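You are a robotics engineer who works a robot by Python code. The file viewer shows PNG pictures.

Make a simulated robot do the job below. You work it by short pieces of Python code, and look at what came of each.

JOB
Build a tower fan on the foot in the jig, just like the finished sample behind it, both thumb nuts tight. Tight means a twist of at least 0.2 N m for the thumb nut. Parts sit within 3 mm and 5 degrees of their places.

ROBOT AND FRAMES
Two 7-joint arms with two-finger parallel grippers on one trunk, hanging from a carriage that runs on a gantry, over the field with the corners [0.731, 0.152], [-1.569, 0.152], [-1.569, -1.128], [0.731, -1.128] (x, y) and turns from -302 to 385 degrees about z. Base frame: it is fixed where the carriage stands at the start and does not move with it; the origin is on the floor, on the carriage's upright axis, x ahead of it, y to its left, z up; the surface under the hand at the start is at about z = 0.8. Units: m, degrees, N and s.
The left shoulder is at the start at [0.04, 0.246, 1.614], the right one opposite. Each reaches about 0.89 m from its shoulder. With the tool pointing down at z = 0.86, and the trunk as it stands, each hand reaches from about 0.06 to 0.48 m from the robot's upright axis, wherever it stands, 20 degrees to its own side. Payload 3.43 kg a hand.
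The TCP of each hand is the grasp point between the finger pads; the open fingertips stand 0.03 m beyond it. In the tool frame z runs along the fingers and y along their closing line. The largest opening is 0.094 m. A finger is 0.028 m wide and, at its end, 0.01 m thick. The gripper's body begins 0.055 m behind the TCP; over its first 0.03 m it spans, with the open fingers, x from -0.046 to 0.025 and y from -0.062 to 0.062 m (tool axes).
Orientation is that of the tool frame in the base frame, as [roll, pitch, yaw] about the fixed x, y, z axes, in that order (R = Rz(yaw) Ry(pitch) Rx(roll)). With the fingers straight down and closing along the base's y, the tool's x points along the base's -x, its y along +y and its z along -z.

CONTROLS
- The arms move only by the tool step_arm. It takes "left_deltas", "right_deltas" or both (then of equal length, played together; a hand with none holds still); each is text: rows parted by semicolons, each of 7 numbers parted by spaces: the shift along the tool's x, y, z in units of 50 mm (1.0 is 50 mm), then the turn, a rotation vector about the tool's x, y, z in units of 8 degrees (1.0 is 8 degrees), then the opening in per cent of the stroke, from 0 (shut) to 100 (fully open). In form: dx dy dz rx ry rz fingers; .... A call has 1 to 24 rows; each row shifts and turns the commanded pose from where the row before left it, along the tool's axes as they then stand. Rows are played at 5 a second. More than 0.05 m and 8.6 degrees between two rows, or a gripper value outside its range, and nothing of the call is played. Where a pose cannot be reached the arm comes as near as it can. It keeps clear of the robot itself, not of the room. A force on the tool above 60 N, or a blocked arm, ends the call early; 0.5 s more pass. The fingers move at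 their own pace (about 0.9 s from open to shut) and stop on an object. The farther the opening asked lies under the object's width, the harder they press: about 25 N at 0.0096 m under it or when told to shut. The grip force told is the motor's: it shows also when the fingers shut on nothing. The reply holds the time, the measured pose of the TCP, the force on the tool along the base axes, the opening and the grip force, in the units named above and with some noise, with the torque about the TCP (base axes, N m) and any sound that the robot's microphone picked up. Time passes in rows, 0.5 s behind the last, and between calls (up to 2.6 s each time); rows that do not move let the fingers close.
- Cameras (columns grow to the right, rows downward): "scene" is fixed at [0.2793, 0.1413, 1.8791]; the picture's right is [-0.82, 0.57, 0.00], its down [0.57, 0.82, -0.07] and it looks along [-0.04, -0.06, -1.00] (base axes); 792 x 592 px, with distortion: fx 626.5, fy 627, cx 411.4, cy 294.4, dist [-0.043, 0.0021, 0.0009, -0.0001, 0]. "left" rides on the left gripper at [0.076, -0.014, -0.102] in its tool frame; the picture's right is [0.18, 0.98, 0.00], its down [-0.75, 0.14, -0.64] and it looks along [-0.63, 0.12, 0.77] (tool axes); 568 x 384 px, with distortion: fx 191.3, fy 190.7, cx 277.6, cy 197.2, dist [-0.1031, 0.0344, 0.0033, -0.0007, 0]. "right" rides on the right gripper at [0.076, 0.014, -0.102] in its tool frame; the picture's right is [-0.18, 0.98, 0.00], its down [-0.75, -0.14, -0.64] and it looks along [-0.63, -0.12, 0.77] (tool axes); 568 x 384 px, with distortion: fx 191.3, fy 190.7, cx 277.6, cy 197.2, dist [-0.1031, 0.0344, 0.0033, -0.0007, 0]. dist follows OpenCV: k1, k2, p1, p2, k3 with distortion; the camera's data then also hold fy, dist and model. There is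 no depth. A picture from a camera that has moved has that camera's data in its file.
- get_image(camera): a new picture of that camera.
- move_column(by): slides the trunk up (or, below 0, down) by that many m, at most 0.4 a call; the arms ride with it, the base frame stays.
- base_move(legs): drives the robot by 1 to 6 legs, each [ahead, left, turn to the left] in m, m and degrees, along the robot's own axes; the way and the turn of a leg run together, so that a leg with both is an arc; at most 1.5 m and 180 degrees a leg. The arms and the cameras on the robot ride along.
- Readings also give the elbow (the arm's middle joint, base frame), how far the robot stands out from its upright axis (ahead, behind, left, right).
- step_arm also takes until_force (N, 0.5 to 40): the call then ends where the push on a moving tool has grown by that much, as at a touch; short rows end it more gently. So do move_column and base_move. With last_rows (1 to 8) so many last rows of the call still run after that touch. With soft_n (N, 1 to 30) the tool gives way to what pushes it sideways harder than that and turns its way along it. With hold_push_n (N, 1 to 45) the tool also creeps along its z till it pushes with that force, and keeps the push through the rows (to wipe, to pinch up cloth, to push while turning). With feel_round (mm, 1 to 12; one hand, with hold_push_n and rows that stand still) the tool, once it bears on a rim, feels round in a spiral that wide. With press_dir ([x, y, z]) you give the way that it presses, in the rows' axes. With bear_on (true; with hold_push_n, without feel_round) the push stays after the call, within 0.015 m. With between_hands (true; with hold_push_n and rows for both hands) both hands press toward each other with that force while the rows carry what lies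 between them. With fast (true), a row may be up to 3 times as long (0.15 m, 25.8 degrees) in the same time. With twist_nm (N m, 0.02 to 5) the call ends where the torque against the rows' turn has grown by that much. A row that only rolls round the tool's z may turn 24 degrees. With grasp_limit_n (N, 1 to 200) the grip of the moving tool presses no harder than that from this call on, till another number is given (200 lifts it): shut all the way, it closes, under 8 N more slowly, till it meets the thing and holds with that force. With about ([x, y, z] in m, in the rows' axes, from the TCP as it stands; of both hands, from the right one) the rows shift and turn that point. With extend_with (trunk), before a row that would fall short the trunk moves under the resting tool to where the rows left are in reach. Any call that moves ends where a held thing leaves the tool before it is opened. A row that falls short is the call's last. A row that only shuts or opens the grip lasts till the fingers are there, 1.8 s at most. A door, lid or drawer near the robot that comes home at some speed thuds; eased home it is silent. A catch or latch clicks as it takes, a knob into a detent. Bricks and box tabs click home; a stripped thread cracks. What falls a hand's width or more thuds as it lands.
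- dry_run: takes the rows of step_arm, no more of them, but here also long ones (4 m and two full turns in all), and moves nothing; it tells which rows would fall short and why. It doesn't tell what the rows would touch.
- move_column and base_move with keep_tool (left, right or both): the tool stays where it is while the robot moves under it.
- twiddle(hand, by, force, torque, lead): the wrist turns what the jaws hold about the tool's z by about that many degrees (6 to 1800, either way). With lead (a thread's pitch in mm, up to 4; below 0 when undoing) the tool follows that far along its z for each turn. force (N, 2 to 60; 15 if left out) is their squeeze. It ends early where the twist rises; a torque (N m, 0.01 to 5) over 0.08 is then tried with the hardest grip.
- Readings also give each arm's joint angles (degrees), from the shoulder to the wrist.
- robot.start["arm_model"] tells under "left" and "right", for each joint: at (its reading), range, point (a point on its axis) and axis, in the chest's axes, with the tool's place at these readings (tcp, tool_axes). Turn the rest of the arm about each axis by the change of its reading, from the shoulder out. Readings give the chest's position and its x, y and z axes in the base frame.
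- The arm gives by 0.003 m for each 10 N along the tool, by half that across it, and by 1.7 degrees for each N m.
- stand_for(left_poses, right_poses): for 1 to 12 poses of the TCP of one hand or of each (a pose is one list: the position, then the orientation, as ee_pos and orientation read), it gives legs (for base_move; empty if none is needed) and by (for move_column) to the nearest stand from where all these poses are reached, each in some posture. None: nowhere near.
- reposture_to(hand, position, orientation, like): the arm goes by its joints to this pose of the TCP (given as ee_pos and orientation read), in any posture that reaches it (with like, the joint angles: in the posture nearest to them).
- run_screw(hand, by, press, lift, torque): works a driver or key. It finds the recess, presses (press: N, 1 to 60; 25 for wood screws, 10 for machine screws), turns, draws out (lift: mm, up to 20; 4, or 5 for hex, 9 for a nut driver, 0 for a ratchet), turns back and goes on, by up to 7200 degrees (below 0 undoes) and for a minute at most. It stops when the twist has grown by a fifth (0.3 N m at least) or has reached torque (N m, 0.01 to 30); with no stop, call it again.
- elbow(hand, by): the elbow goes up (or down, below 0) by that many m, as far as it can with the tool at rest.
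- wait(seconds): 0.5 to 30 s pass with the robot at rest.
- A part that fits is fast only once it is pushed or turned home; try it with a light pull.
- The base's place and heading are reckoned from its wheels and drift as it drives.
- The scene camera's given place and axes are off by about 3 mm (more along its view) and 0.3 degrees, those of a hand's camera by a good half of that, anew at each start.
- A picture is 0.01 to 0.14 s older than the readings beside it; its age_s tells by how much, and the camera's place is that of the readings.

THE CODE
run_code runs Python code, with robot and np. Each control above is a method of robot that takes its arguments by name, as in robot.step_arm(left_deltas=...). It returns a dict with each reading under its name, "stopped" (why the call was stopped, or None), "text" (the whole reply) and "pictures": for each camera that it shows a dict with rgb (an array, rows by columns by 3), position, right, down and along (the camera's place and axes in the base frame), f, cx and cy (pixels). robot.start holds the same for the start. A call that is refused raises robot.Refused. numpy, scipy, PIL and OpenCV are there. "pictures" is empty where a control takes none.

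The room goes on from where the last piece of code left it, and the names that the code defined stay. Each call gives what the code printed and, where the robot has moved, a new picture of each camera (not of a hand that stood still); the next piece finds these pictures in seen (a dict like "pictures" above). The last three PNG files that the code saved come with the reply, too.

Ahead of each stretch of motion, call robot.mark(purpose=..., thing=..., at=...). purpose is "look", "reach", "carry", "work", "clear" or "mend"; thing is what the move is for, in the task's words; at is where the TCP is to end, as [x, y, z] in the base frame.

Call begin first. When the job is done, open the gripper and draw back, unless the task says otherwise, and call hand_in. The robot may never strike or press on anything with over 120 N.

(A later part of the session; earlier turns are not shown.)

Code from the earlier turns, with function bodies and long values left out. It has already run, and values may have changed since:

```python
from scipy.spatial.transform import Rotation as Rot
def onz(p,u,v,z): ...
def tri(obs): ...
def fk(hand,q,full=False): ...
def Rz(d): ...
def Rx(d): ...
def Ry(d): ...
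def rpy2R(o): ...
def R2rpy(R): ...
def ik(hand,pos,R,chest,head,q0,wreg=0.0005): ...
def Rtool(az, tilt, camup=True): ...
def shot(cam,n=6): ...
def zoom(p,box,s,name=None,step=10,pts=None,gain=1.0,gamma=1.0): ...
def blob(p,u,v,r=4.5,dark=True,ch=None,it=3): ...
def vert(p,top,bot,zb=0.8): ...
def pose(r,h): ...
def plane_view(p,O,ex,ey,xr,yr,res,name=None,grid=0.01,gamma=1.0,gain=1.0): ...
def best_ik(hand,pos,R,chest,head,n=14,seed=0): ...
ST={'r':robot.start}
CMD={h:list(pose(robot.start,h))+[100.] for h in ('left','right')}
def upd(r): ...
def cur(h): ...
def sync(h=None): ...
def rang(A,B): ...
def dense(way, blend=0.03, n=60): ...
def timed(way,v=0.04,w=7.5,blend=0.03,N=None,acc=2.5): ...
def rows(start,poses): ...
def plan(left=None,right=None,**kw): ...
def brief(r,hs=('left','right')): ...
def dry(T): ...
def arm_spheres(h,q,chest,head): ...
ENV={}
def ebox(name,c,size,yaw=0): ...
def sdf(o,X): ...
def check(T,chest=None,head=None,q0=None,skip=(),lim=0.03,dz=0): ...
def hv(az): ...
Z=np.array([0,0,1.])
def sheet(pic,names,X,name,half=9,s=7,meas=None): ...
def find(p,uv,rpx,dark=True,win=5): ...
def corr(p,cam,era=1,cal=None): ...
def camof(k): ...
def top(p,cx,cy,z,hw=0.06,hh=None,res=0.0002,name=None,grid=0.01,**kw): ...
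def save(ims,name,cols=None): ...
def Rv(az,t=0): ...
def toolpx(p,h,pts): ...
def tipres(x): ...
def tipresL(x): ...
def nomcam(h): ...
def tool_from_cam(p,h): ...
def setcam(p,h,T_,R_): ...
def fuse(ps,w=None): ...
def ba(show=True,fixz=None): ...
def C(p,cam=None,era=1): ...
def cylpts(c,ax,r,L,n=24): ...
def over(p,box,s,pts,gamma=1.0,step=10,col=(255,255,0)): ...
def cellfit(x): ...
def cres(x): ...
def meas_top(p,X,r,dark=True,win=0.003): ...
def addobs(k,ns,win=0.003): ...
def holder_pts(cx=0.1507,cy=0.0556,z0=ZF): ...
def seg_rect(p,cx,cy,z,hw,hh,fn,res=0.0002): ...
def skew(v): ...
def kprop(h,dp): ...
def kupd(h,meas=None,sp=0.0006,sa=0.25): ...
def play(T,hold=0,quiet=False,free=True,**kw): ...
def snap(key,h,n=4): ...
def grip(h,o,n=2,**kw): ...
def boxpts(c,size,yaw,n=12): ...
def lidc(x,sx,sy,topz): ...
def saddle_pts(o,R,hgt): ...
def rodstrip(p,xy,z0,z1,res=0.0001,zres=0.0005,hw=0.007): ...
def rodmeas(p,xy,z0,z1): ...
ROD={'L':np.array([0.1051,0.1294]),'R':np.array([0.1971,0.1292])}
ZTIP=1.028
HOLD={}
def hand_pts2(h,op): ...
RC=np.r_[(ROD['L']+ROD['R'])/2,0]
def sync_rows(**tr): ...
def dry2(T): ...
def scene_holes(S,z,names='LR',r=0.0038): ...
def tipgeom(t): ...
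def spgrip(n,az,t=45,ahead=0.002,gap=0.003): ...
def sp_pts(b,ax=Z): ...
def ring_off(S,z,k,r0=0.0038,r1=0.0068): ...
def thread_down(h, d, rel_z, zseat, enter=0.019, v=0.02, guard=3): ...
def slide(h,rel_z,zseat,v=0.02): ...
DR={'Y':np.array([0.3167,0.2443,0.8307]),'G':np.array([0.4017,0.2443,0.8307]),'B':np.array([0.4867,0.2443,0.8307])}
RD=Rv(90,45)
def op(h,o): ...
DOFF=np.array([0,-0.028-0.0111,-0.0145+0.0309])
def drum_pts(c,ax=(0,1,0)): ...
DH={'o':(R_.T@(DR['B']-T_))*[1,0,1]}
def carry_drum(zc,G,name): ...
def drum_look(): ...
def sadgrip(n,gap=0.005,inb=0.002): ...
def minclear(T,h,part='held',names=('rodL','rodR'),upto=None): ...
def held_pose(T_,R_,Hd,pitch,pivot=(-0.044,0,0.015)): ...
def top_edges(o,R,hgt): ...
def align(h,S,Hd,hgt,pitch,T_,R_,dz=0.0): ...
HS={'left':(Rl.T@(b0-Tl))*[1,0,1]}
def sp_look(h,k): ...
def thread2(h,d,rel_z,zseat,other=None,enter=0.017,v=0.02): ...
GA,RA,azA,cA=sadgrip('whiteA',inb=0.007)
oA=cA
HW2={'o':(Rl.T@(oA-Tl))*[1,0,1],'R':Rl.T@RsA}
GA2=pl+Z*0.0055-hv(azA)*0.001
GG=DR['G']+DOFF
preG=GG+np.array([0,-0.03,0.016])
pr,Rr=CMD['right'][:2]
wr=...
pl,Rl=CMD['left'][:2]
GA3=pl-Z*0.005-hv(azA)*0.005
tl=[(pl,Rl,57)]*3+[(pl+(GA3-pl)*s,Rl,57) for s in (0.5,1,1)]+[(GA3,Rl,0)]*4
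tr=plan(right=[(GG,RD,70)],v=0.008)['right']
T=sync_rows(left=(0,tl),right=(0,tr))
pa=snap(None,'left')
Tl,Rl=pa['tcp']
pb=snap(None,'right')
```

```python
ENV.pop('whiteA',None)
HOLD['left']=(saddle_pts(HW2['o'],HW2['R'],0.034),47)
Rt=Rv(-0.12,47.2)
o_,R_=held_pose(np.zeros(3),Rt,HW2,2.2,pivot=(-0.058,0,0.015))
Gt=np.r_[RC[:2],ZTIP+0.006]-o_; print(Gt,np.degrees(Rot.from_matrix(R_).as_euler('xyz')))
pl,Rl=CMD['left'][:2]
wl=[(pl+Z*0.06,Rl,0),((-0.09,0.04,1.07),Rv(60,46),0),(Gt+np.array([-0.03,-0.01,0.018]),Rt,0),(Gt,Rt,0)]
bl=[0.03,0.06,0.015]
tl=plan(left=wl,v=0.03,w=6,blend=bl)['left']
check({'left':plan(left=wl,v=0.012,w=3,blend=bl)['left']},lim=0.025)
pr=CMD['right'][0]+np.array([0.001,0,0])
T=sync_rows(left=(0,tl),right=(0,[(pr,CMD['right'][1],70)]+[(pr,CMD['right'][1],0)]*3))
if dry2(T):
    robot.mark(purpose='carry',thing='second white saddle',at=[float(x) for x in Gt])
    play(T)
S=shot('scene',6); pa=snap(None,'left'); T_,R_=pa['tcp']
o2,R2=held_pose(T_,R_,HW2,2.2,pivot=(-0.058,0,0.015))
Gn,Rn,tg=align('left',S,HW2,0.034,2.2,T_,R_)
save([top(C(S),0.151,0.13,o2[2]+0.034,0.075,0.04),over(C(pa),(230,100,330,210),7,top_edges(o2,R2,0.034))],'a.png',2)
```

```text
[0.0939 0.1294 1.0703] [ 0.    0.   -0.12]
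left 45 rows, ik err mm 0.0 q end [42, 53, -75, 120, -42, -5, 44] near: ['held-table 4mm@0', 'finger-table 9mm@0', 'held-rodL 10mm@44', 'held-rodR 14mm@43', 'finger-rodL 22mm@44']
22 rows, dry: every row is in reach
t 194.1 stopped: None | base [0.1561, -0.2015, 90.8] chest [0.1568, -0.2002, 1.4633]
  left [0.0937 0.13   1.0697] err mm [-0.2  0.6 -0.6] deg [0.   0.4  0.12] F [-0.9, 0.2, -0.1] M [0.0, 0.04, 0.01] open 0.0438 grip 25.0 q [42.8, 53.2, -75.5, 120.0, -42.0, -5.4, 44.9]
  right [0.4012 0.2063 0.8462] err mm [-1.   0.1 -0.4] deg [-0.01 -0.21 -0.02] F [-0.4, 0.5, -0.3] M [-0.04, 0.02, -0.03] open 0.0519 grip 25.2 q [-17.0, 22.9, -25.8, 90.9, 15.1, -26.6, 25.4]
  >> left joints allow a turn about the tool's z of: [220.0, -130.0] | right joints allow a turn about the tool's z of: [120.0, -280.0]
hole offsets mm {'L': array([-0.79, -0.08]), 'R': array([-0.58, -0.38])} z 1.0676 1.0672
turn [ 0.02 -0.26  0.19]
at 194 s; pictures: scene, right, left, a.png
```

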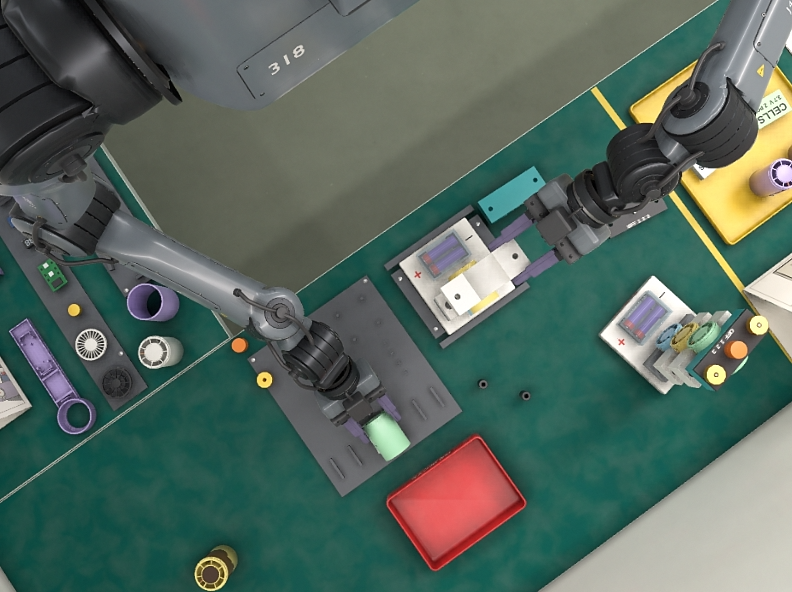

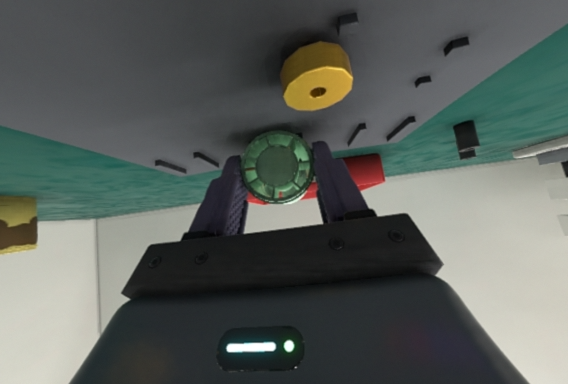

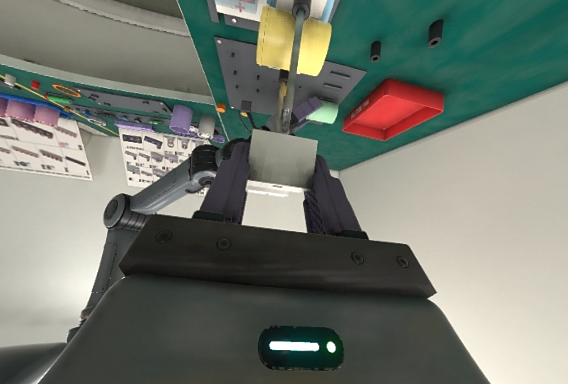

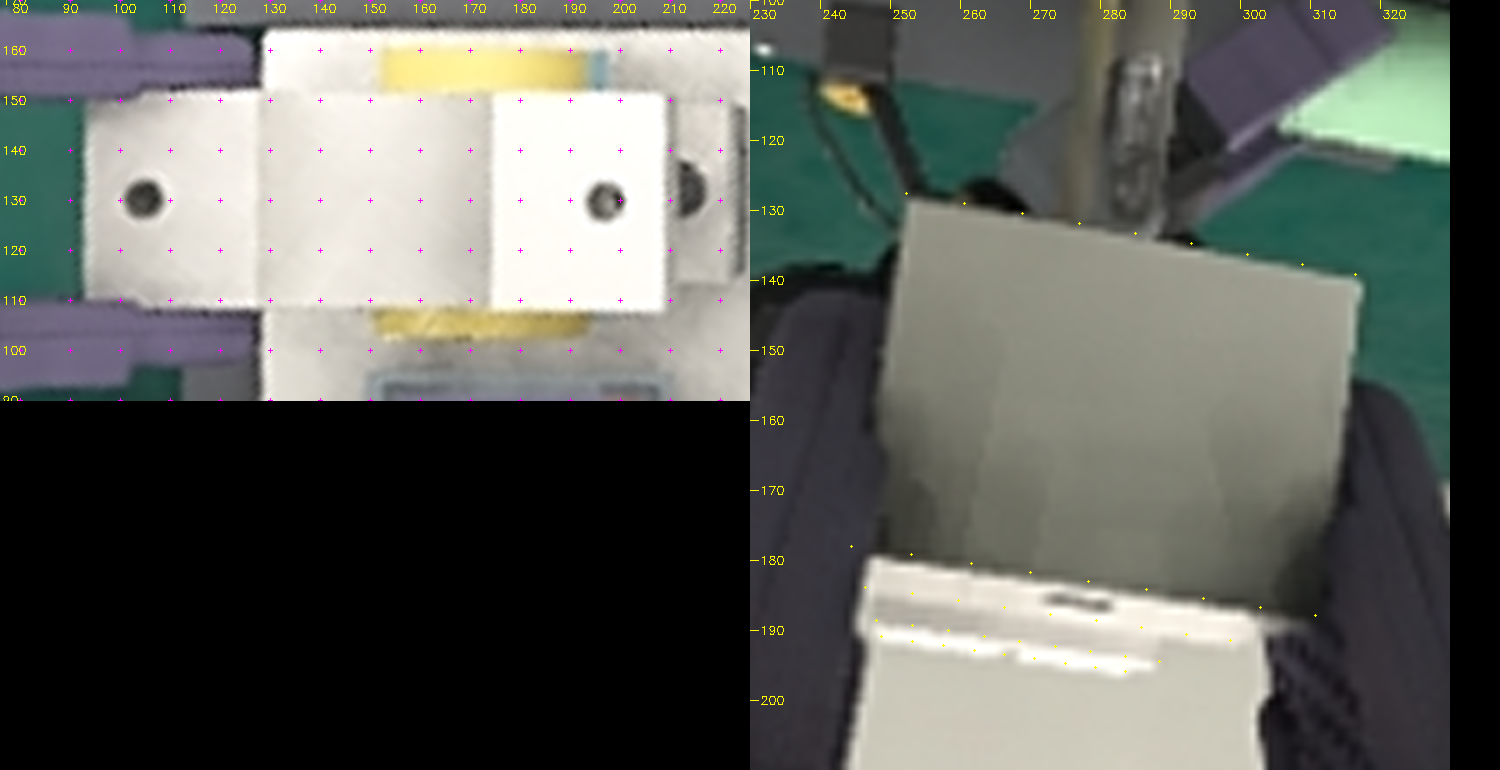

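```python
p0=CMD['left'][0]+np.array([0.0006,0.0003,0]); R_=CMD['left'][1]
robot.mark(purpose='carry',thing='second white saddle',at=[float(p0[0]),float(p0[1]),0.958])
r=play(plan(left=[(p0-Z*0.001,R_,0),(p0-Z*0.024,R_,0)],v=0.005,blend=0.001),until_force=3,free=False)
if not r['stopped']:
    S=shot('scene',4); o=scene_holes(S,cur('left')[0][2]-0.002)
    d=-(o['L']+o['R'])/2*0.7
    T=plan(left=[((p0[0]+d[0],p0[1]+d[1],1.03),R_,0),((p0[0]+d[0],p0[1]+d[1],0.953),R_,0)],v=0.011)
    check(T,skip=('rodL','rodR'),lim=0.02)
    r=play(T,until_force=6,free=False)
    print('underside',cur('left')[0][2]-0.0363)
```

```text
t 195.9 stopped: None | base [0.1561, -0.2015, 90.8] chest [0.1568, -0.2002, 1.4633]
  left [0.0953 0.1296 1.045 ] err mm [ 0.9 -0.5 -0.9] deg [0.01 0.38 0.11] F [-0.6, -0.7, -1.5] M [-0.04, 0.01, 0.0] open 0.0438 grip 24.9 q [40.9, 52.0, -76.6, 116.6, -40.0, -5.2, 41.4]
  >> left joints allow a turn about the tool's z of: [220.0, -140.0]
scene hole L off mm [-0.51  0.17] dia 7.6
scene hole R off mm [-0.4  -0.07] dia 7.5
left 11 rows, ik err mm 0.0 q end [35, 46, -81, 102, -33, -1, 30] near: ['held-drum2 -13mm@10', 'held-p2L 3mm@9', 'finger-drum2 5mm@10', 'held-p2R 6mm@10', 'finger-p2L 14mm@10']
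t 200.4 stopped: stopped in row 11 (left hand): the force on the tool changed by as much as was asked; the commanded pose now lies on the row's line, as far along as the tool got | base [0.1561, -0.2015, 90.8] chest [0.1566, -0.2005, 1.4663]
  left [0.0957 0.1309 0.9572] err mm [ 1.   0.8 -0.2] deg [0.01 0.08 0.11] F [0.4, -0.1, 1.1] M [0.02, -0.09, 0.01] open 0.0438 grip 25.0 q [35.4, 46.1, -80.6, 102.1, -32.9, -1.7, 30.0]
  >> left joints allow a turn about the tool's z of: [230.0, -160.0] | stopped in row 11 (left hand): the force on the tool changed by as much as was asked; the commanded pose now lies on the row's line, as far along as the tool got
underside 0.9209
at 200 s; pictures: scene, left
```

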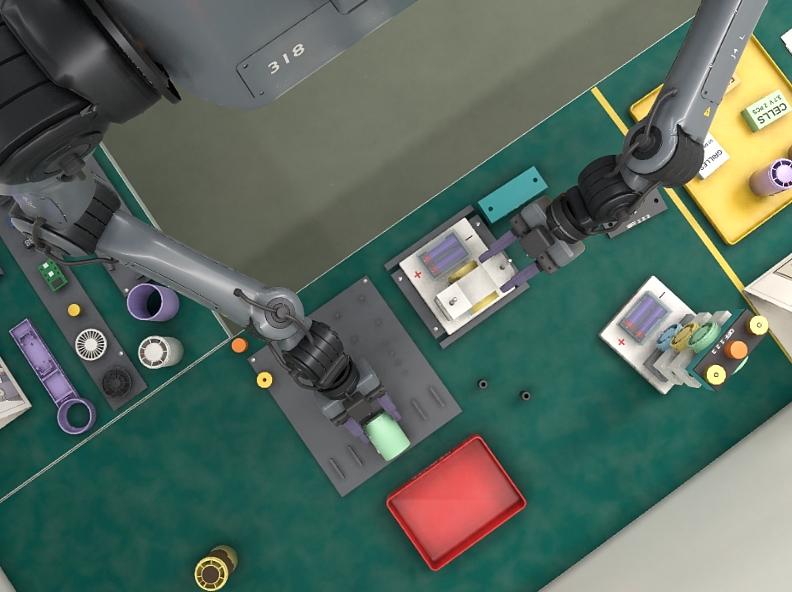

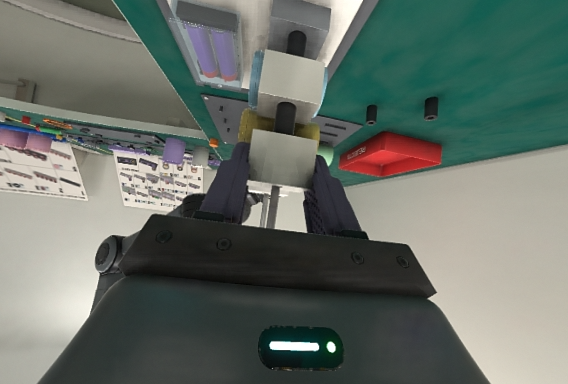

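```python
ebox('s3',(0.1511,0.1293,0.939),(0.116,0.044,0.034)); HOLD.pop('left',None)
dG_=ENV.pop('dG',None)
print(ST['r']['chest position'])
for az in (0,15,30,45):
  for t in (45,):
    G,R,b=spgrip('sp3',az,t=t,ahead=0.004); print('L sp3',az,t,end=' '); check({'left':[(G+Z*0.05,R,28),(G,R,28)]},lim=0.04,q0=[50,14,-105,48,-31,30,21])
for az in (130,145,160,175):
  for t in (45,):
    G,R,b=spgrip('sp2',az,t=t,ahead=0.004); print('R sp2',az,t,end=' '); check({'right':[(G+Z*0.05,R,28),(G,R,28)]},lim=0.04,q0=[21,22,-50,61,-46,-3,3])
```

```text
[0.1566, -0.2005, 1.4663]
L sp3 0 45 left 2 rows, ik err mm 3.9 q end [48, -6, -129, 10, 0, 46, 61] near: ['cam-samplefoot 1mm@1', 'finger-table 3mm@1', 'finger-sp3 6mm@1', 'j6-sample 10mm@0', 'j5-sample 24mm@0', 'cam-table 36mm@1', 'finger-sp2 36mm@1']
L sp3 15 45 left 2 rows, ik err mm 0.0 q end [46, 6, -94, 34, -21, 20, 38] near: ['finger-table 3mm@1', 'finger-sp3 4mm@1', 'cam-table 36mm@1', 'finger-sp2 36mm@1', 'cam-samplefoot 37mm@1']
L sp3 30 45 left 2 rows, ik err mm 0.0 q end [40, 12, -88, 48, -13, 3, 45] near: ['finger-sp3 3mm@1', 'finger-table 3mm@1', 'cam-table 36mm@1', 'finger-sp2 40mm@1']
L sp3 45 45 left 2 rows, ik err mm 0.0 q end [35, 14, -84, 55, -4, -11, 51] near: ['finger-sp3 3mm@1', 'finger-table 3mm@1', 'j6-s3 7mm@1', 'j6-drum2 21mm@1', 'cam-jig 26mm@1', 'body-drum2 27mm@1', 'j5-rodL 27mm@1', 'j6-rodL 28mm@1', 'j6-p2L 30mm@1', 'j6-s2 34mm@1', 'cam-s2 35mm@0', 'cam-table 36mm@1', 'cam-s1 36mm@1', 'finger-sp2 36mm@1', 'body-s3 39mm@0', 'cam-s3 40mm@0']
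R sp2 130 45 right 2 rows, ik err mm 0.0 q end [4, 19, -38, 75, -13, -19, 16] near: ['finger-sp2 3mm@1', 'finger-table 3mm@1', 'body-s3 23mm@0', 'body-s2 23mm@1', 'finger-plate 24mm@1', 'body-s1 30mm@1', 'cam-plate 31mm@1', 'cam-table 36mm@1', 'body-p2R 36mm@1', 'body-p1R 36mm@1', 'body-jig 38mm@1', 'cam-nut0 39mm@1', 'body-drum2 39mm@0']
R sp2 145 45 right 2 rows, ik err mm 0.0 q end [11, 22, -41, 69, -27, -12, 14] near: ['finger-sp2 3mm@1', 'finger-table 3mm@1', 'cam-nut0 20mm@1', 'finger-plate 24mm@1', 'cam-plate 31mm@1', 'cam-table 36mm@1', 'body-jig 38mm@1']
R sp2 160 45 right 2 rows, ik err mm 0.0 q end [20, 22, -45, 60, -39, -4, 8] near: ['finger-table 3mm@1', 'finger-sp2 4mm@1', 'finger-plate 27mm@1', 'cam-nut0 27mm@1', 'cam-plate 31mm@1', 'body-tray 33mm@1', 'cam-table 36mm@1', 'finger-sp3 40mm@1']
R sp2 175 45 right 2 rows, ik err mm 0.0 q end [31, 19, -53, 44, -51, 6, -2] near: ['finger-table 3mm@1', 'finger-sp2 5mm@1', 'body-tray 16mm@1', 'cam-plate 31mm@1', 'finger-plate 32mm@1', 'cam-table 36mm@1', 'finger-sp3 36mm@1', 'finger-tray 38mm@1']
at 200 s; pictures: none, as the robot has not moved
```

```python
pb=snap(None,'right'); T_,R_=pb['tcp']
DH['o']=(R_.T@(DR['G']-T_))*[1,0,1]; print(DH)
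HOLD['right']=((drum_pts(np.zeros(3))@R_)+DH['o'],55)
Tr_,Gs,Rs=carry_drum(0.969,CMD['right'][0],'G')
AZ3=25
G3,R3,b3=spgrip('sp3',AZ3,ahead=0.004); pre3=G3-hv(AZ3)*0.016+Z*0.02
pL,RL=CMD['left'][:2]
op('left',60)
wl=[(pL+np.array([-0.052,0,0.010]),RL,60),((0.055,0.235,0.945),Rv(8,45),42),(pre3+np.array([-0.015,-0.005,0.02]),R3,28),(pre3,R3,28)]
bl=[0.012,0.05,0.012]
tl=[(pL,RL,60)]*3+plan(left=wl,v=0.03,blend=bl)['left']
check({'left':plan(left=wl+[(G3,R3,28)],v=0.008,blend=bl+[0.005])['left']},lim=0.03)
op('left',0)
T=sync_rows(left=(0,tl),right=(2,Tr_['right'])); print(len(tl),len(Tr_['right']),Gs); ok=dry2(T)
```

```text
{'o': array([-0.0159, -0.    ,  0.0384])}
right 44 rows, ik err mm 0.0 q end [-33, -8, -48, 111, 56, -24, -26] near: ['held-plate 3mm@0', 'finger-rodL 8mm@42', 'finger-rodR 8mm@42', 'held-table 8mm@0', 'finger-s3 11mm@43', 'held-s3 12mm@43', 'finger-plate 14mm@0', 'held-rodR 17mm@38', 'held-rodL 17mm@38', 'finger-table 19mm@0', 'held-drum2 20mm@43']
left 44 rows, ik err mm 0.0 q end [39, 11, -79, 43, -21, 6, 33] near: ['finger-table 3mm@43', 'finger-sp3 3mm@43', 'finger-s3 5mm@0', 'finger-drum2 10mm@0', 'body-rodL 18mm@0', 'finger-p2L 21mm@0', 'finger-rodL 22mm@11']
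16 17 [0.151  0.0909 0.9849]
19 rows, dry: every row is in reach
at 200 s; pictures: scene
```

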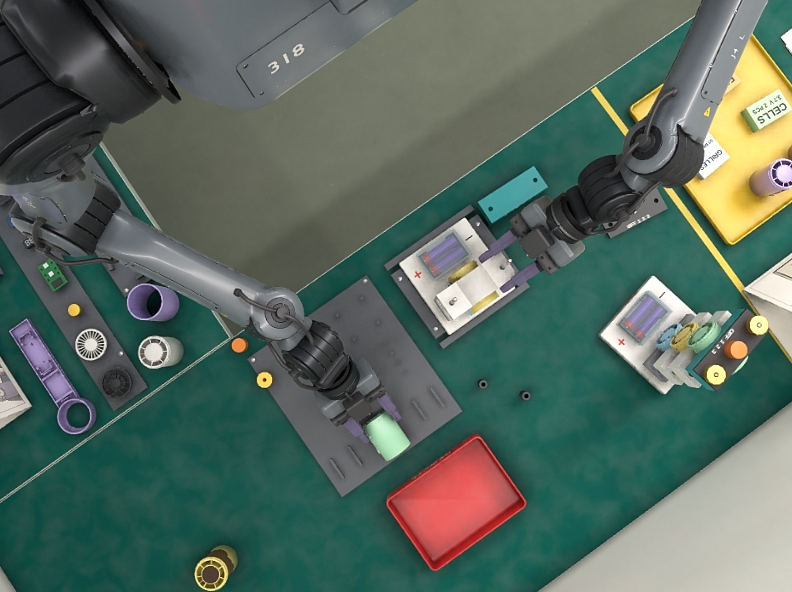

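```python
print([j['range'] for j in robot.start['arm_model']['right']['joints']] if 'joints' in robot.start['arm_model']['right'] else robot.start['arm_model']['right'])
robot.mark(purpose='carry',thing='green drum; left hand lets go of the saddle and reaches for the next spacer',at=[float(x) for x in Gs])
play(T)
pb=snap(None,'right'); T_,R_=pb['tcp']; c=T_+R_@DH['o']; S=shot('scene',4); print('drum centre',c); pa=snap(None,'left')
save([over(C(pb),(205,105,355,215),5,drum_pts(c)),top(C(S),0.151,0.125,c[2],0.06,0.055),over(C(pa),(230,100,330,200),6,sp_pts(b3))],'a.png',2)
```

```text
{'at': [9.03, -5.54, -41.28, 92.49, 8.13, -103.04, 33.62], 'range': [[-66.0, 170.0], [-23.0, 147.0], [-147.0, 147.0], [2.0, 144.0], [-84.0, 84.0], [-115.0, 115.0], [-172.0, 172.0]], 'point': [[0.04, -0.1732, 0.0], [0.04, -0.2462, 0.0], [0.0559, -0.2364, -0.0999], [0.1158, -0.1929, -0.3274], [0.3268, -0.0045, -0.2946], [0.3902, 0.0376, -0.277], [0.3902, 0.0376, -0.332]], 'axis': [[0.0, -1.0, 0.0], [-0.9876, 0.0, -0.157], [0.1562, 0.0966, -0.983], [0.6629, -0.748, 0.0319], [0.1879, 0.125, -0.9742], [0.5538, -0.8327, 0.0], [0.0, 0.0, -1.0]], 'slides': [False, False, False, False, False, False, False], 'tcp': [0.3902, 0.0376, -0.467], 'tool_axes': [[-1.0, 0.0, 0.0], [0.0, 1.0, 0.0], [0.0, 0.0, -1.0]]}
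t 205.1 stopped: None | base [0.1561, -0.2015, 90.8] chest [0.1566, -0.2005, 1.4663]
  left [0.1472 0.3144 0.854 ] err mm [-0.1  0.2 -0.2] deg [0.02 0.45 0.31] F [-0.8, -0.3, 0.0] M [-0.03, -0.03, 0.03] open 0.0267 grip 0.1 q [37.9, 16.9, -77.1, 54.5, -22.8, 0.9, 34.8]
  right [0.1502 0.0926 0.9956] err mm [-0.8  1.7 -1.3] deg [ 0.   -0.21  0.11] F [0.9, -0.1, 0.2] M [-0.03, 0.01, 0.04] open 0.0519 grip 24.5 q [-30.0, -6.1, -50.7, 110.1, 59.3, -26.0, -23.8]
  >> left joints allow a turn about the tool's z of: [260.0, -210.0] | right joints allow a turn about the tool's z of: [10.0, -160.0]
drum centre [0.1505 0.1307 0.9798]
at 205 s; pictures: scene, right, left, a.png
```

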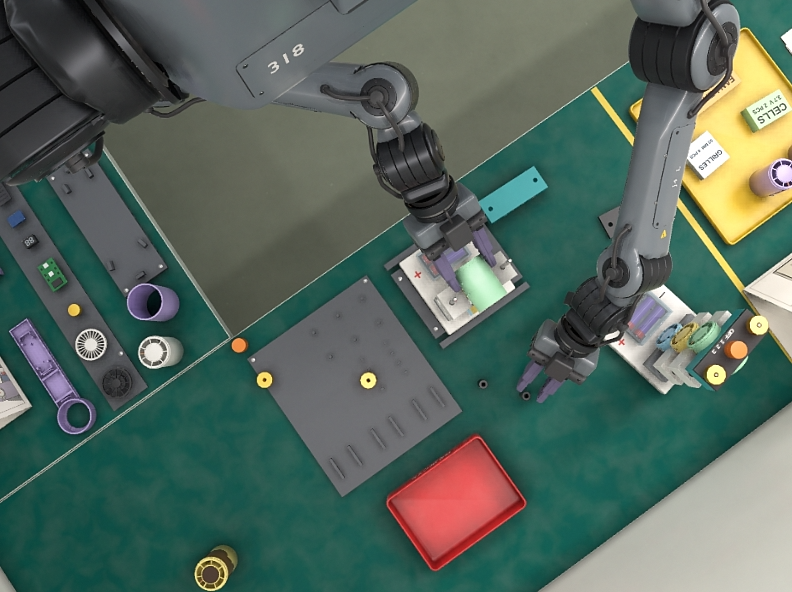

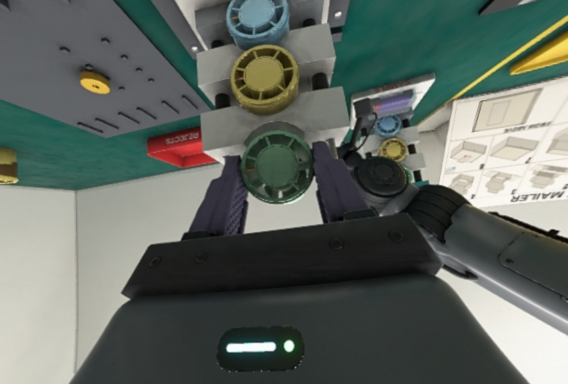

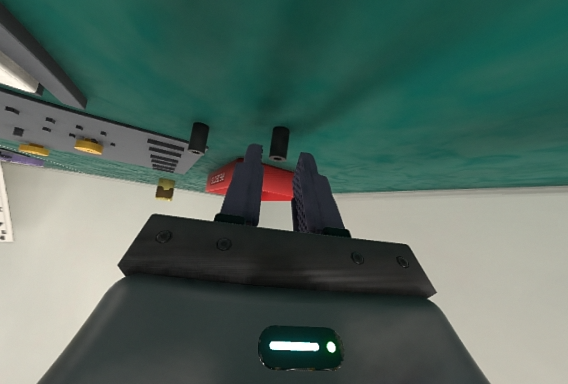

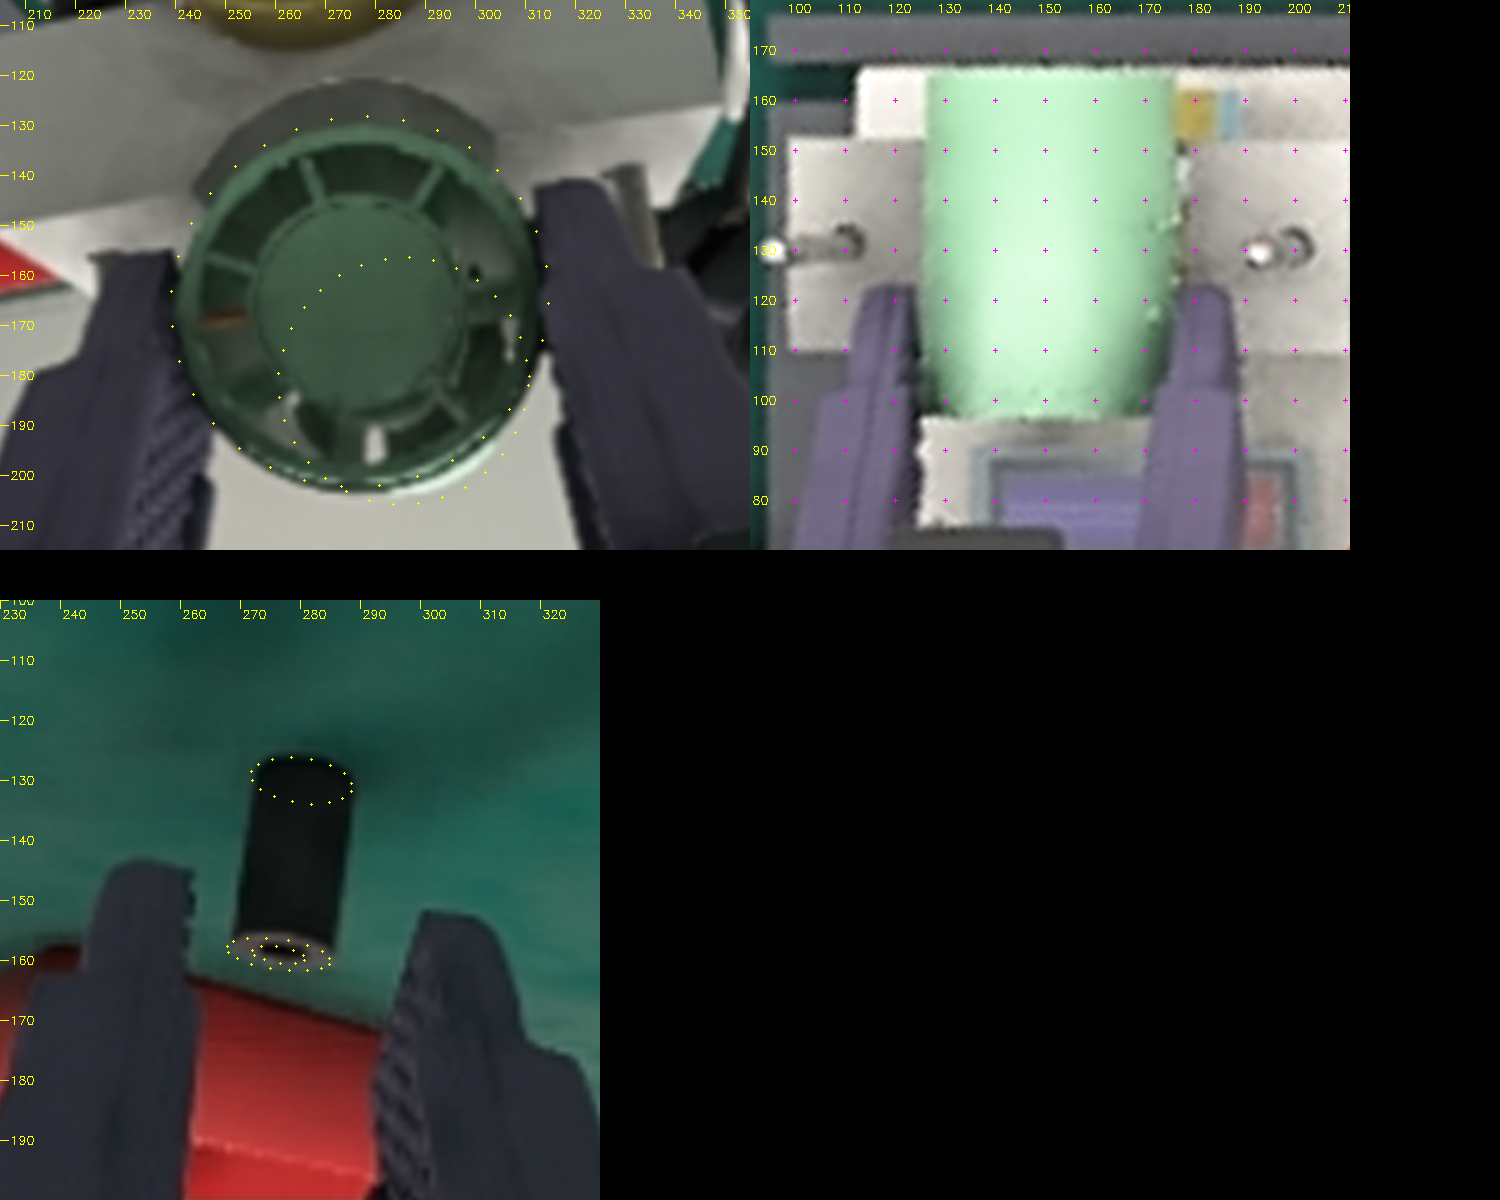

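```python
p0,R_=CMD['right'][:2]
tg=np.array([p0[0]+0.0004,p0[1]-0.0006,p0[2]-0.0108-0.004])
tr=plan(right=[(tg,R_,0)],v=0.0022)['right']; tl=plan(left=[(G3+np.array([-0.0002,0.0004,0]),R3,28)],v=0.006)['left']; print(len(tr),len(tl))
r=play(sync_rows(left=(0,tl),right=(0,tr)),until_force=3,free=False)
pb=snap(None,'right'); T_,R_=pb['tcp']; c=T_+R_@DH['o']; S=shot('scene',4); print('drum centre',c); pa=snap(None,'left')
save([over(C(pb),(205,105,355,215),4,drum_pts(c)),top(C(S),0.151,0.125,c[2],0.06,0.055),over(C(pa),(230,110,330,200),6,sp_pts(b3))],'a.png',3)
```

```text
9 7
t 207.6 stopped: stopped in row 9 (right hand): the force on the tool changed by as much as was asked; the commanded pose now lies on the row's line, as far along as the tool got | base [0.1561, -0.2015, 90.8] chest [0.1567, -0.2005, 1.4662]
  left [0.162  0.3222 0.8343] err mm [0.4 0.9 0.1] deg [0.02 0.45 0.31] F [0.2, 0.3, 0.8] M [-0.01, 0.04, -0.02] open 0.0267 grip 0.0 q [38.6, 10.4, -78.0, 43.3, -21.8, 5.2, 33.0]
  right [0.1499 0.0904 0.9832] err mm [-0.9 -1.1  0. ] deg [ 0.3  -0.12  0.19] F [0.3, -0.9, 0.7] M [0.03, -0.01, -0.02] open 0.0519 grip 24.6 q [-29.9, -5.5, -50.2, 108.2, 57.9, -25.2, -21.3]
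  >> left joints allow a turn about the tool's z of: [260.0, -220.0] | right joints allow a turn about the tool's z of: [10.0, -160.0] | stopped in row 9 (right hand): the force on the tool changed by as much as was asked; the commanded pose now lies on the row's line, as far along as the tool got
drum centre [0.1502 0.1292 0.9674]
at 208 s; pictures: scene, right, left, a.png
```

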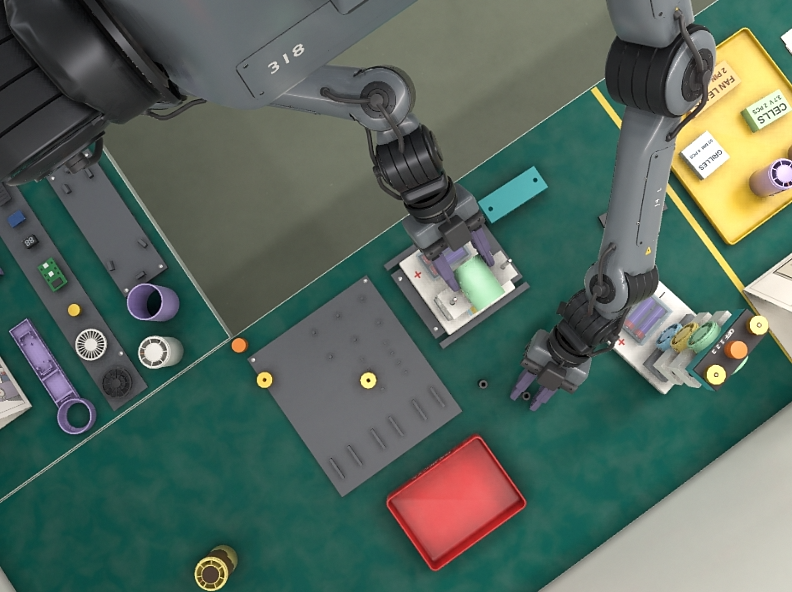

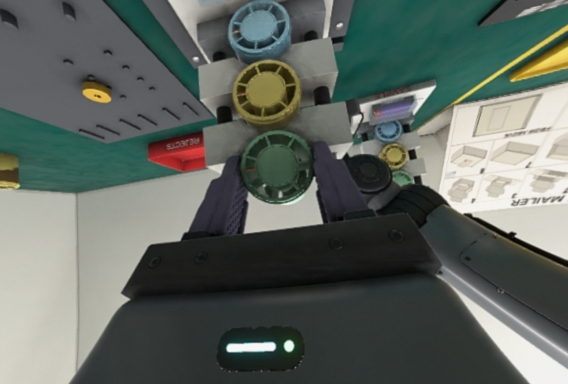

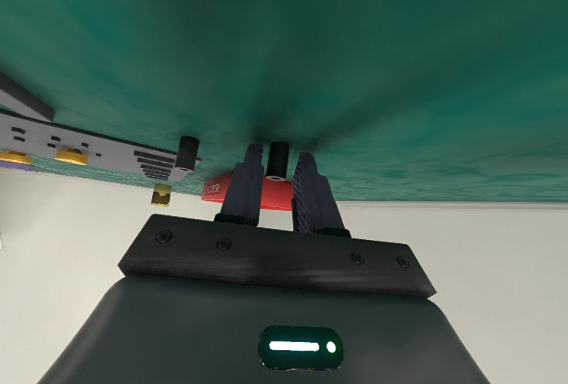

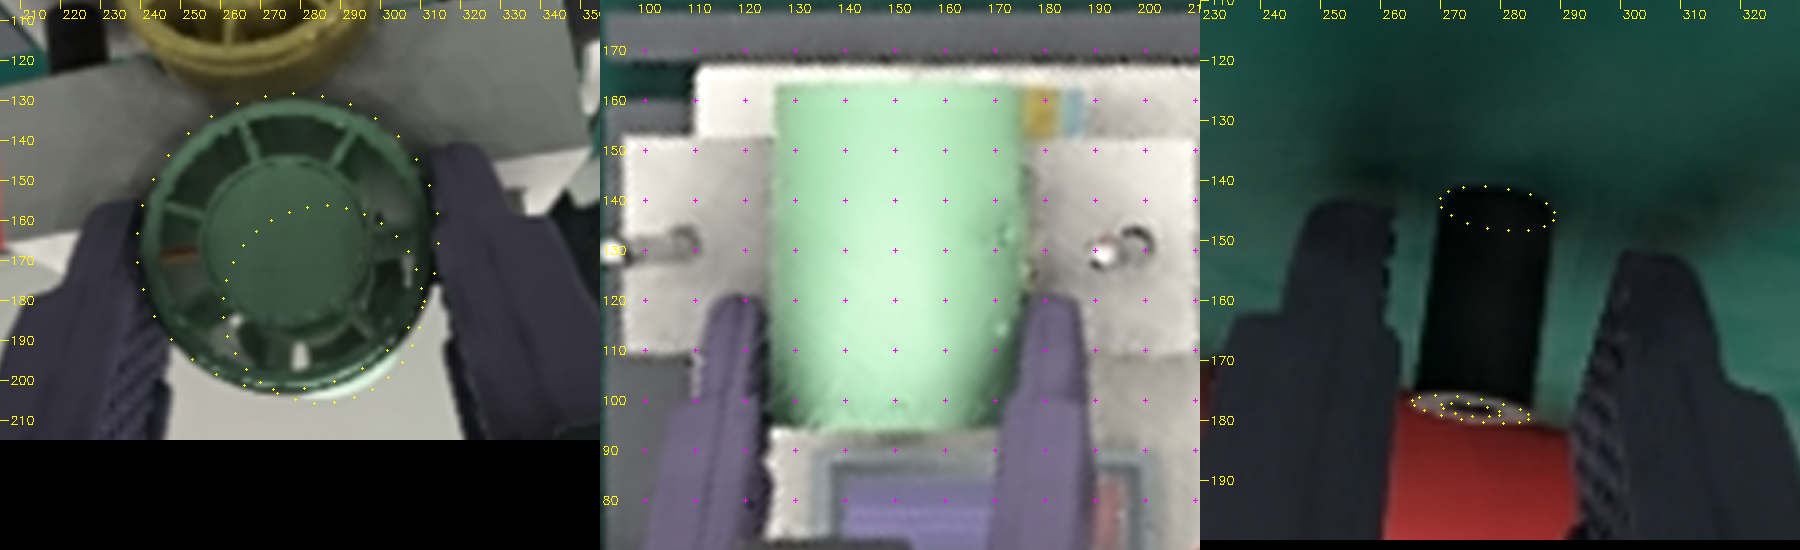

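```python
ebox('drum3',(0.1511,0.1293,0.969),(0.052,0.069,0.052)); ENV.pop('sp3',None); HOLD.pop('right',None)
Tl,Rl=pa['tcp']; HS['left']=(Rl.T@(b3-Tl))*[1,0,1]; print(HS['left'],Rl.T@(b3-Tl))
HOLD['left']=(sp_pts(np.zeros(3))@Rl+HS['left'],15)
RLs=Rv(0,45); GL=np.r_[ROD['L'][:2],ZTIP+0.004]-RLs@HS['left']+np.array([0.0005,0.0004,0])
pl,Rl_=CMD['left'][:2]
op('left',0)
wl=[(pl+np.array([-0.006,-0.003,0.05]),Rl_,0),((0.09,0.23,1.05),Rv(5,45),0),(GL+np.array([0,0.012,0.016]),RLs,0),(GL,RLs,0)]
bl=[0.025,0.05,0.008]
tl=[(pl,Rl_,0)]*5+plan(left=wl,v=0.03,blend=bl)['left']
check({'left':plan(left=wl,v=0.012,blend=bl)['left']},lim=0.025)
op('left',28)
AZ2=150
G2,R2,b2=spgrip('sp2',AZ2,ahead=0.004); pre2=G2-hv(AZ2)*0.014+Z*0.022
pr0,Rr=CMD['right'][:2]; pr=pr0+np.array([0,0.001,0.0002])
sv=list(CMD['right']); CMD['right']=[pr,Rr,61]
wr=[(pr+np.array([0,-0.042,0.026]),Rr,61),((0.265,0.06,1.0),Rv(115,45),45),((0.275,0.225,0.91),R2,30),(pre2,R2,28)]
br=[0.015,0.05,0.04]
tr=[(pr,Rr,0)]+[(pr,Rr,61)]*3+plan(right=wr,v=0.035,blend=br)['right']
check({'right':plan(right=wr+[(G2,R2,28)],v=0.012,blend=br+[0.005])['right']},lim=0.025)
CMD['right']=sv
T=sync_rows(left=(0,tl),right=(0,tr)); print(len(tl),len(tr)); ok=dry2(T)
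```

```text
[ 0.0135 -0.      0.0346] [ 0.0135 -0.0011  0.0346]
left 32 rows, ik err mm 0.0 q end [42, 53, -74, 120, -44, -7, 45] near: ['held-table 4mm@0', 'held-rodL 5mm@31', 'finger-table 7mm@0', 'finger-rodL 8mm@31']
right 38 rows, ik err mm 0.0 q end [14, 23, -43, 67, -31, -9, 13] near: ['finger-drum3 2mm@0', 'finger-sp2 3mm@36', 'finger-table 3mm@37', 'finger-s3 4mm@0', 'finger-rodL 7mm@0', 'finger-rodR 7mm@0', 'finger-drum2 19mm@0', 'cam-nut0 22mm@37']
19 18
19 rows, dry: every row is in reach
at 208 s; pictures: scene
```

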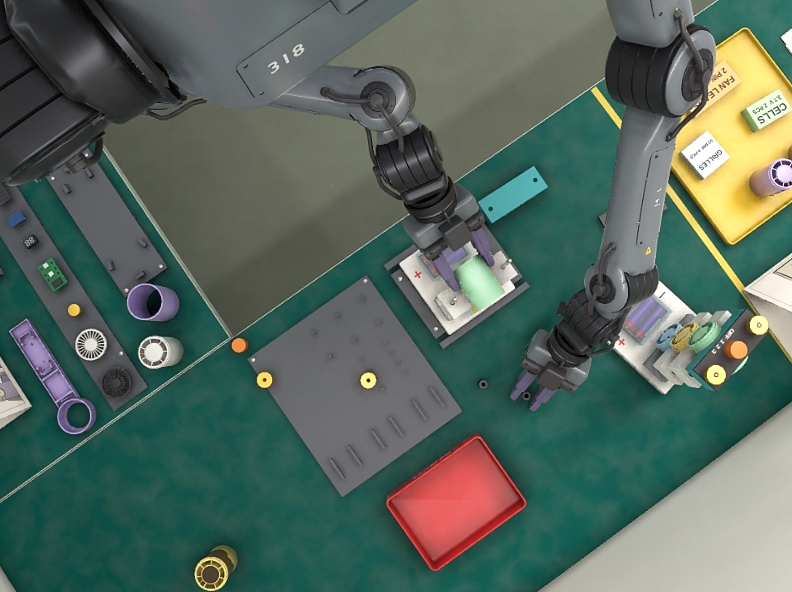

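```python
robot.mark(purpose='carry',thing='spacer for the left rod; right hand lets go of the green drum and reaches for the last spacer',at=[float(x) for x in GL])
play(T)
ims,o=sp_look('left','L'); pb=snap(None,'right')
save(ims+[over(C(pb),(230,100,330,200),6,sp_pts(b2))],'a.png',3)
```

```text
t 213.1 stopped: None | base [0.1561, -0.2015, 90.8] chest [0.1567, -0.1999, 1.465]
  left [0.0926 0.1328 1.0669] err mm [2.  3.  0.9] deg [0.14 0.4  0.34] F [0.8, 0.3, -0.6] M [0.02, 0.03, -0.02] open 0.0132 grip 25.4 q [41.6, 52.1, -73.3, 119.6, -45.1, -7.8, 45.3]
  right [0.2482 0.2561 0.8564] err mm [0.3 0.6 0.2] deg [ 0.32 -0.3  -0.12] F [-0.3, 0.2, -0.5] M [0.01, 0.01, 0.01] open 0.0269 grip 0.0 q [11.8, 26.5, -41.7, 74.5, -31.7, -11.8, 15.8]
  >> left joints allow a turn about the tool's z of: [220.0, -130.0] | right joints allow a turn about the tool's z of: [200.0, -250.0]
spacer base - rod mm [1.9  2.87 4.71]
scene hole L off mm [-1.01  4.65] dia 9.1
at 213 s; pictures: scene, right, left, a.png
```

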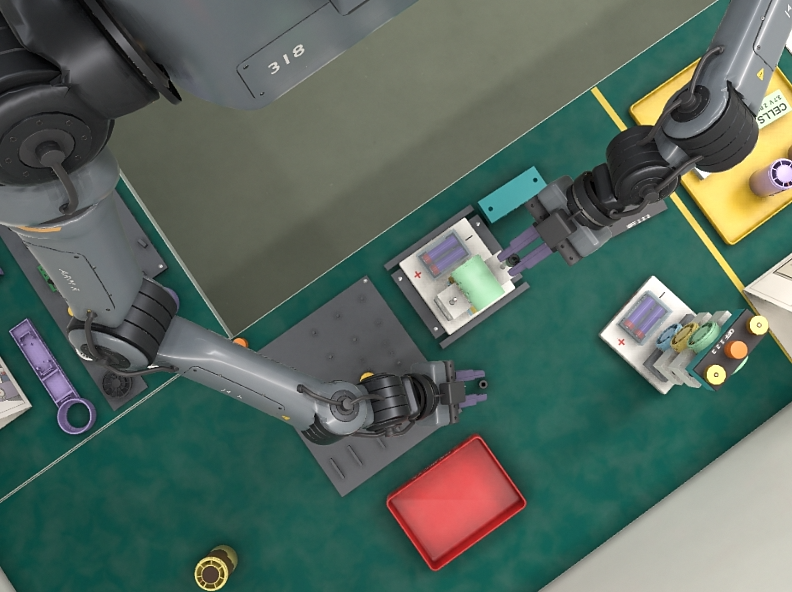

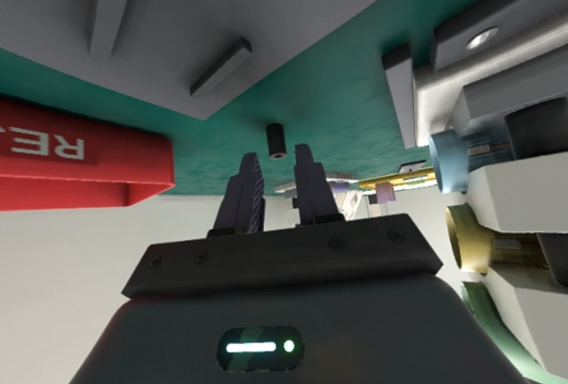

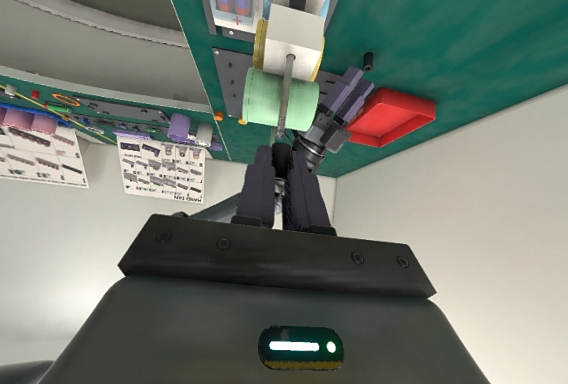

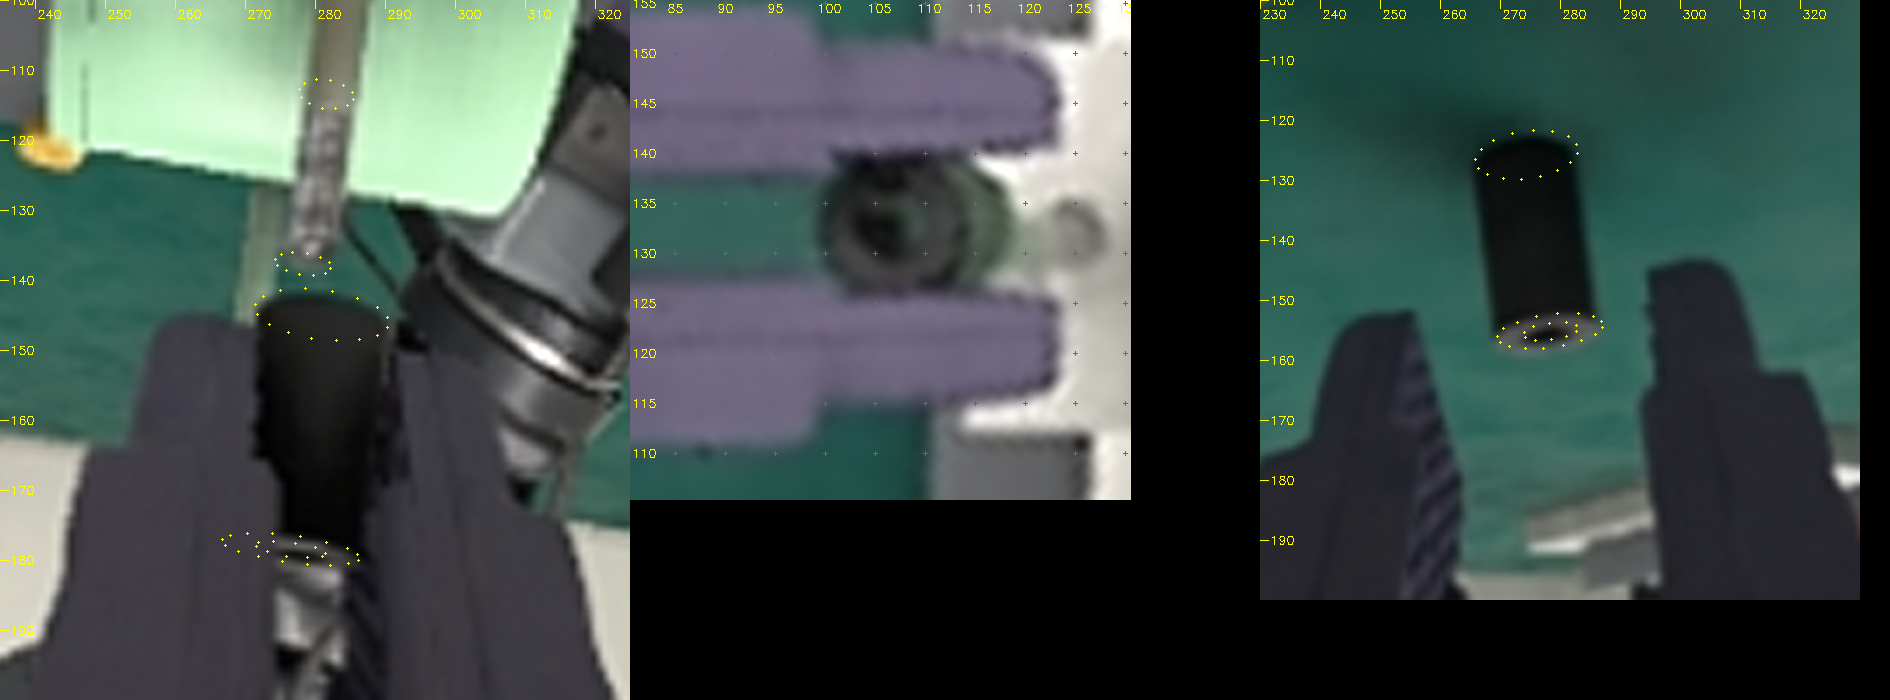

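```python
G2c=G2+np.array([0.0002,0.0003,0.0007])
tr=plan(right=[(G2c,R2,28)],v=0.009)['right']
p0=CMD['left'][0]+np.array([-0.001,-0.0023,-0.0025])
tl=plan(left=[(p0,CMD['left'][1],0)],v=0.002)['left']
play(sync_rows(left=(0,tl),right=(0,tr)),free=False)
ims,o=sp_look('left','L'); pb=snap(None,'right')
save(ims+[over(C(pb),(230,110,330,200),6,sp_pts(b2))],'a.png',3)
```

```text
t 214.5 stopped: None | base [0.1561, -0.2015, 90.8] chest [0.1566, -0.1999, 1.465]
  left [0.0914 0.1293 1.0638] err mm [ 0.4 -0.3 -0.3] deg [0.16 0.37 0.32] F [0.4, 0.6, 0.1] M [0.0, -0.01, 0.0] open 0.0132 grip 25.5 q [41.2, 52.4, -73.4, 119.8, -44.7, -8.0, 44.9]
  right [0.2361 0.2617 0.836 ] err mm [ 0.1 -1.1  1.1] deg [ 0.32 -0.3  -0.12] F [0.0, 0.5, 0.5] M [0.03, 0.0, 0.0] open 0.0269 grip 0.1 q [13.7, 23.1, -43.2, 67.7, -30.3, -9.7, 13.2]
  >> left joints allow a turn about the tool's z of: [220.0, -130.0] | right joints allow a turn about the tool's z of: [190.0, -250.0]
spacer base - rod mm [0.72 0.04 1.7 ]
scene hole L off mm [-1.81  1.68] dia 9.4
at 215 s; pictures: scene, right, left, a.png
```

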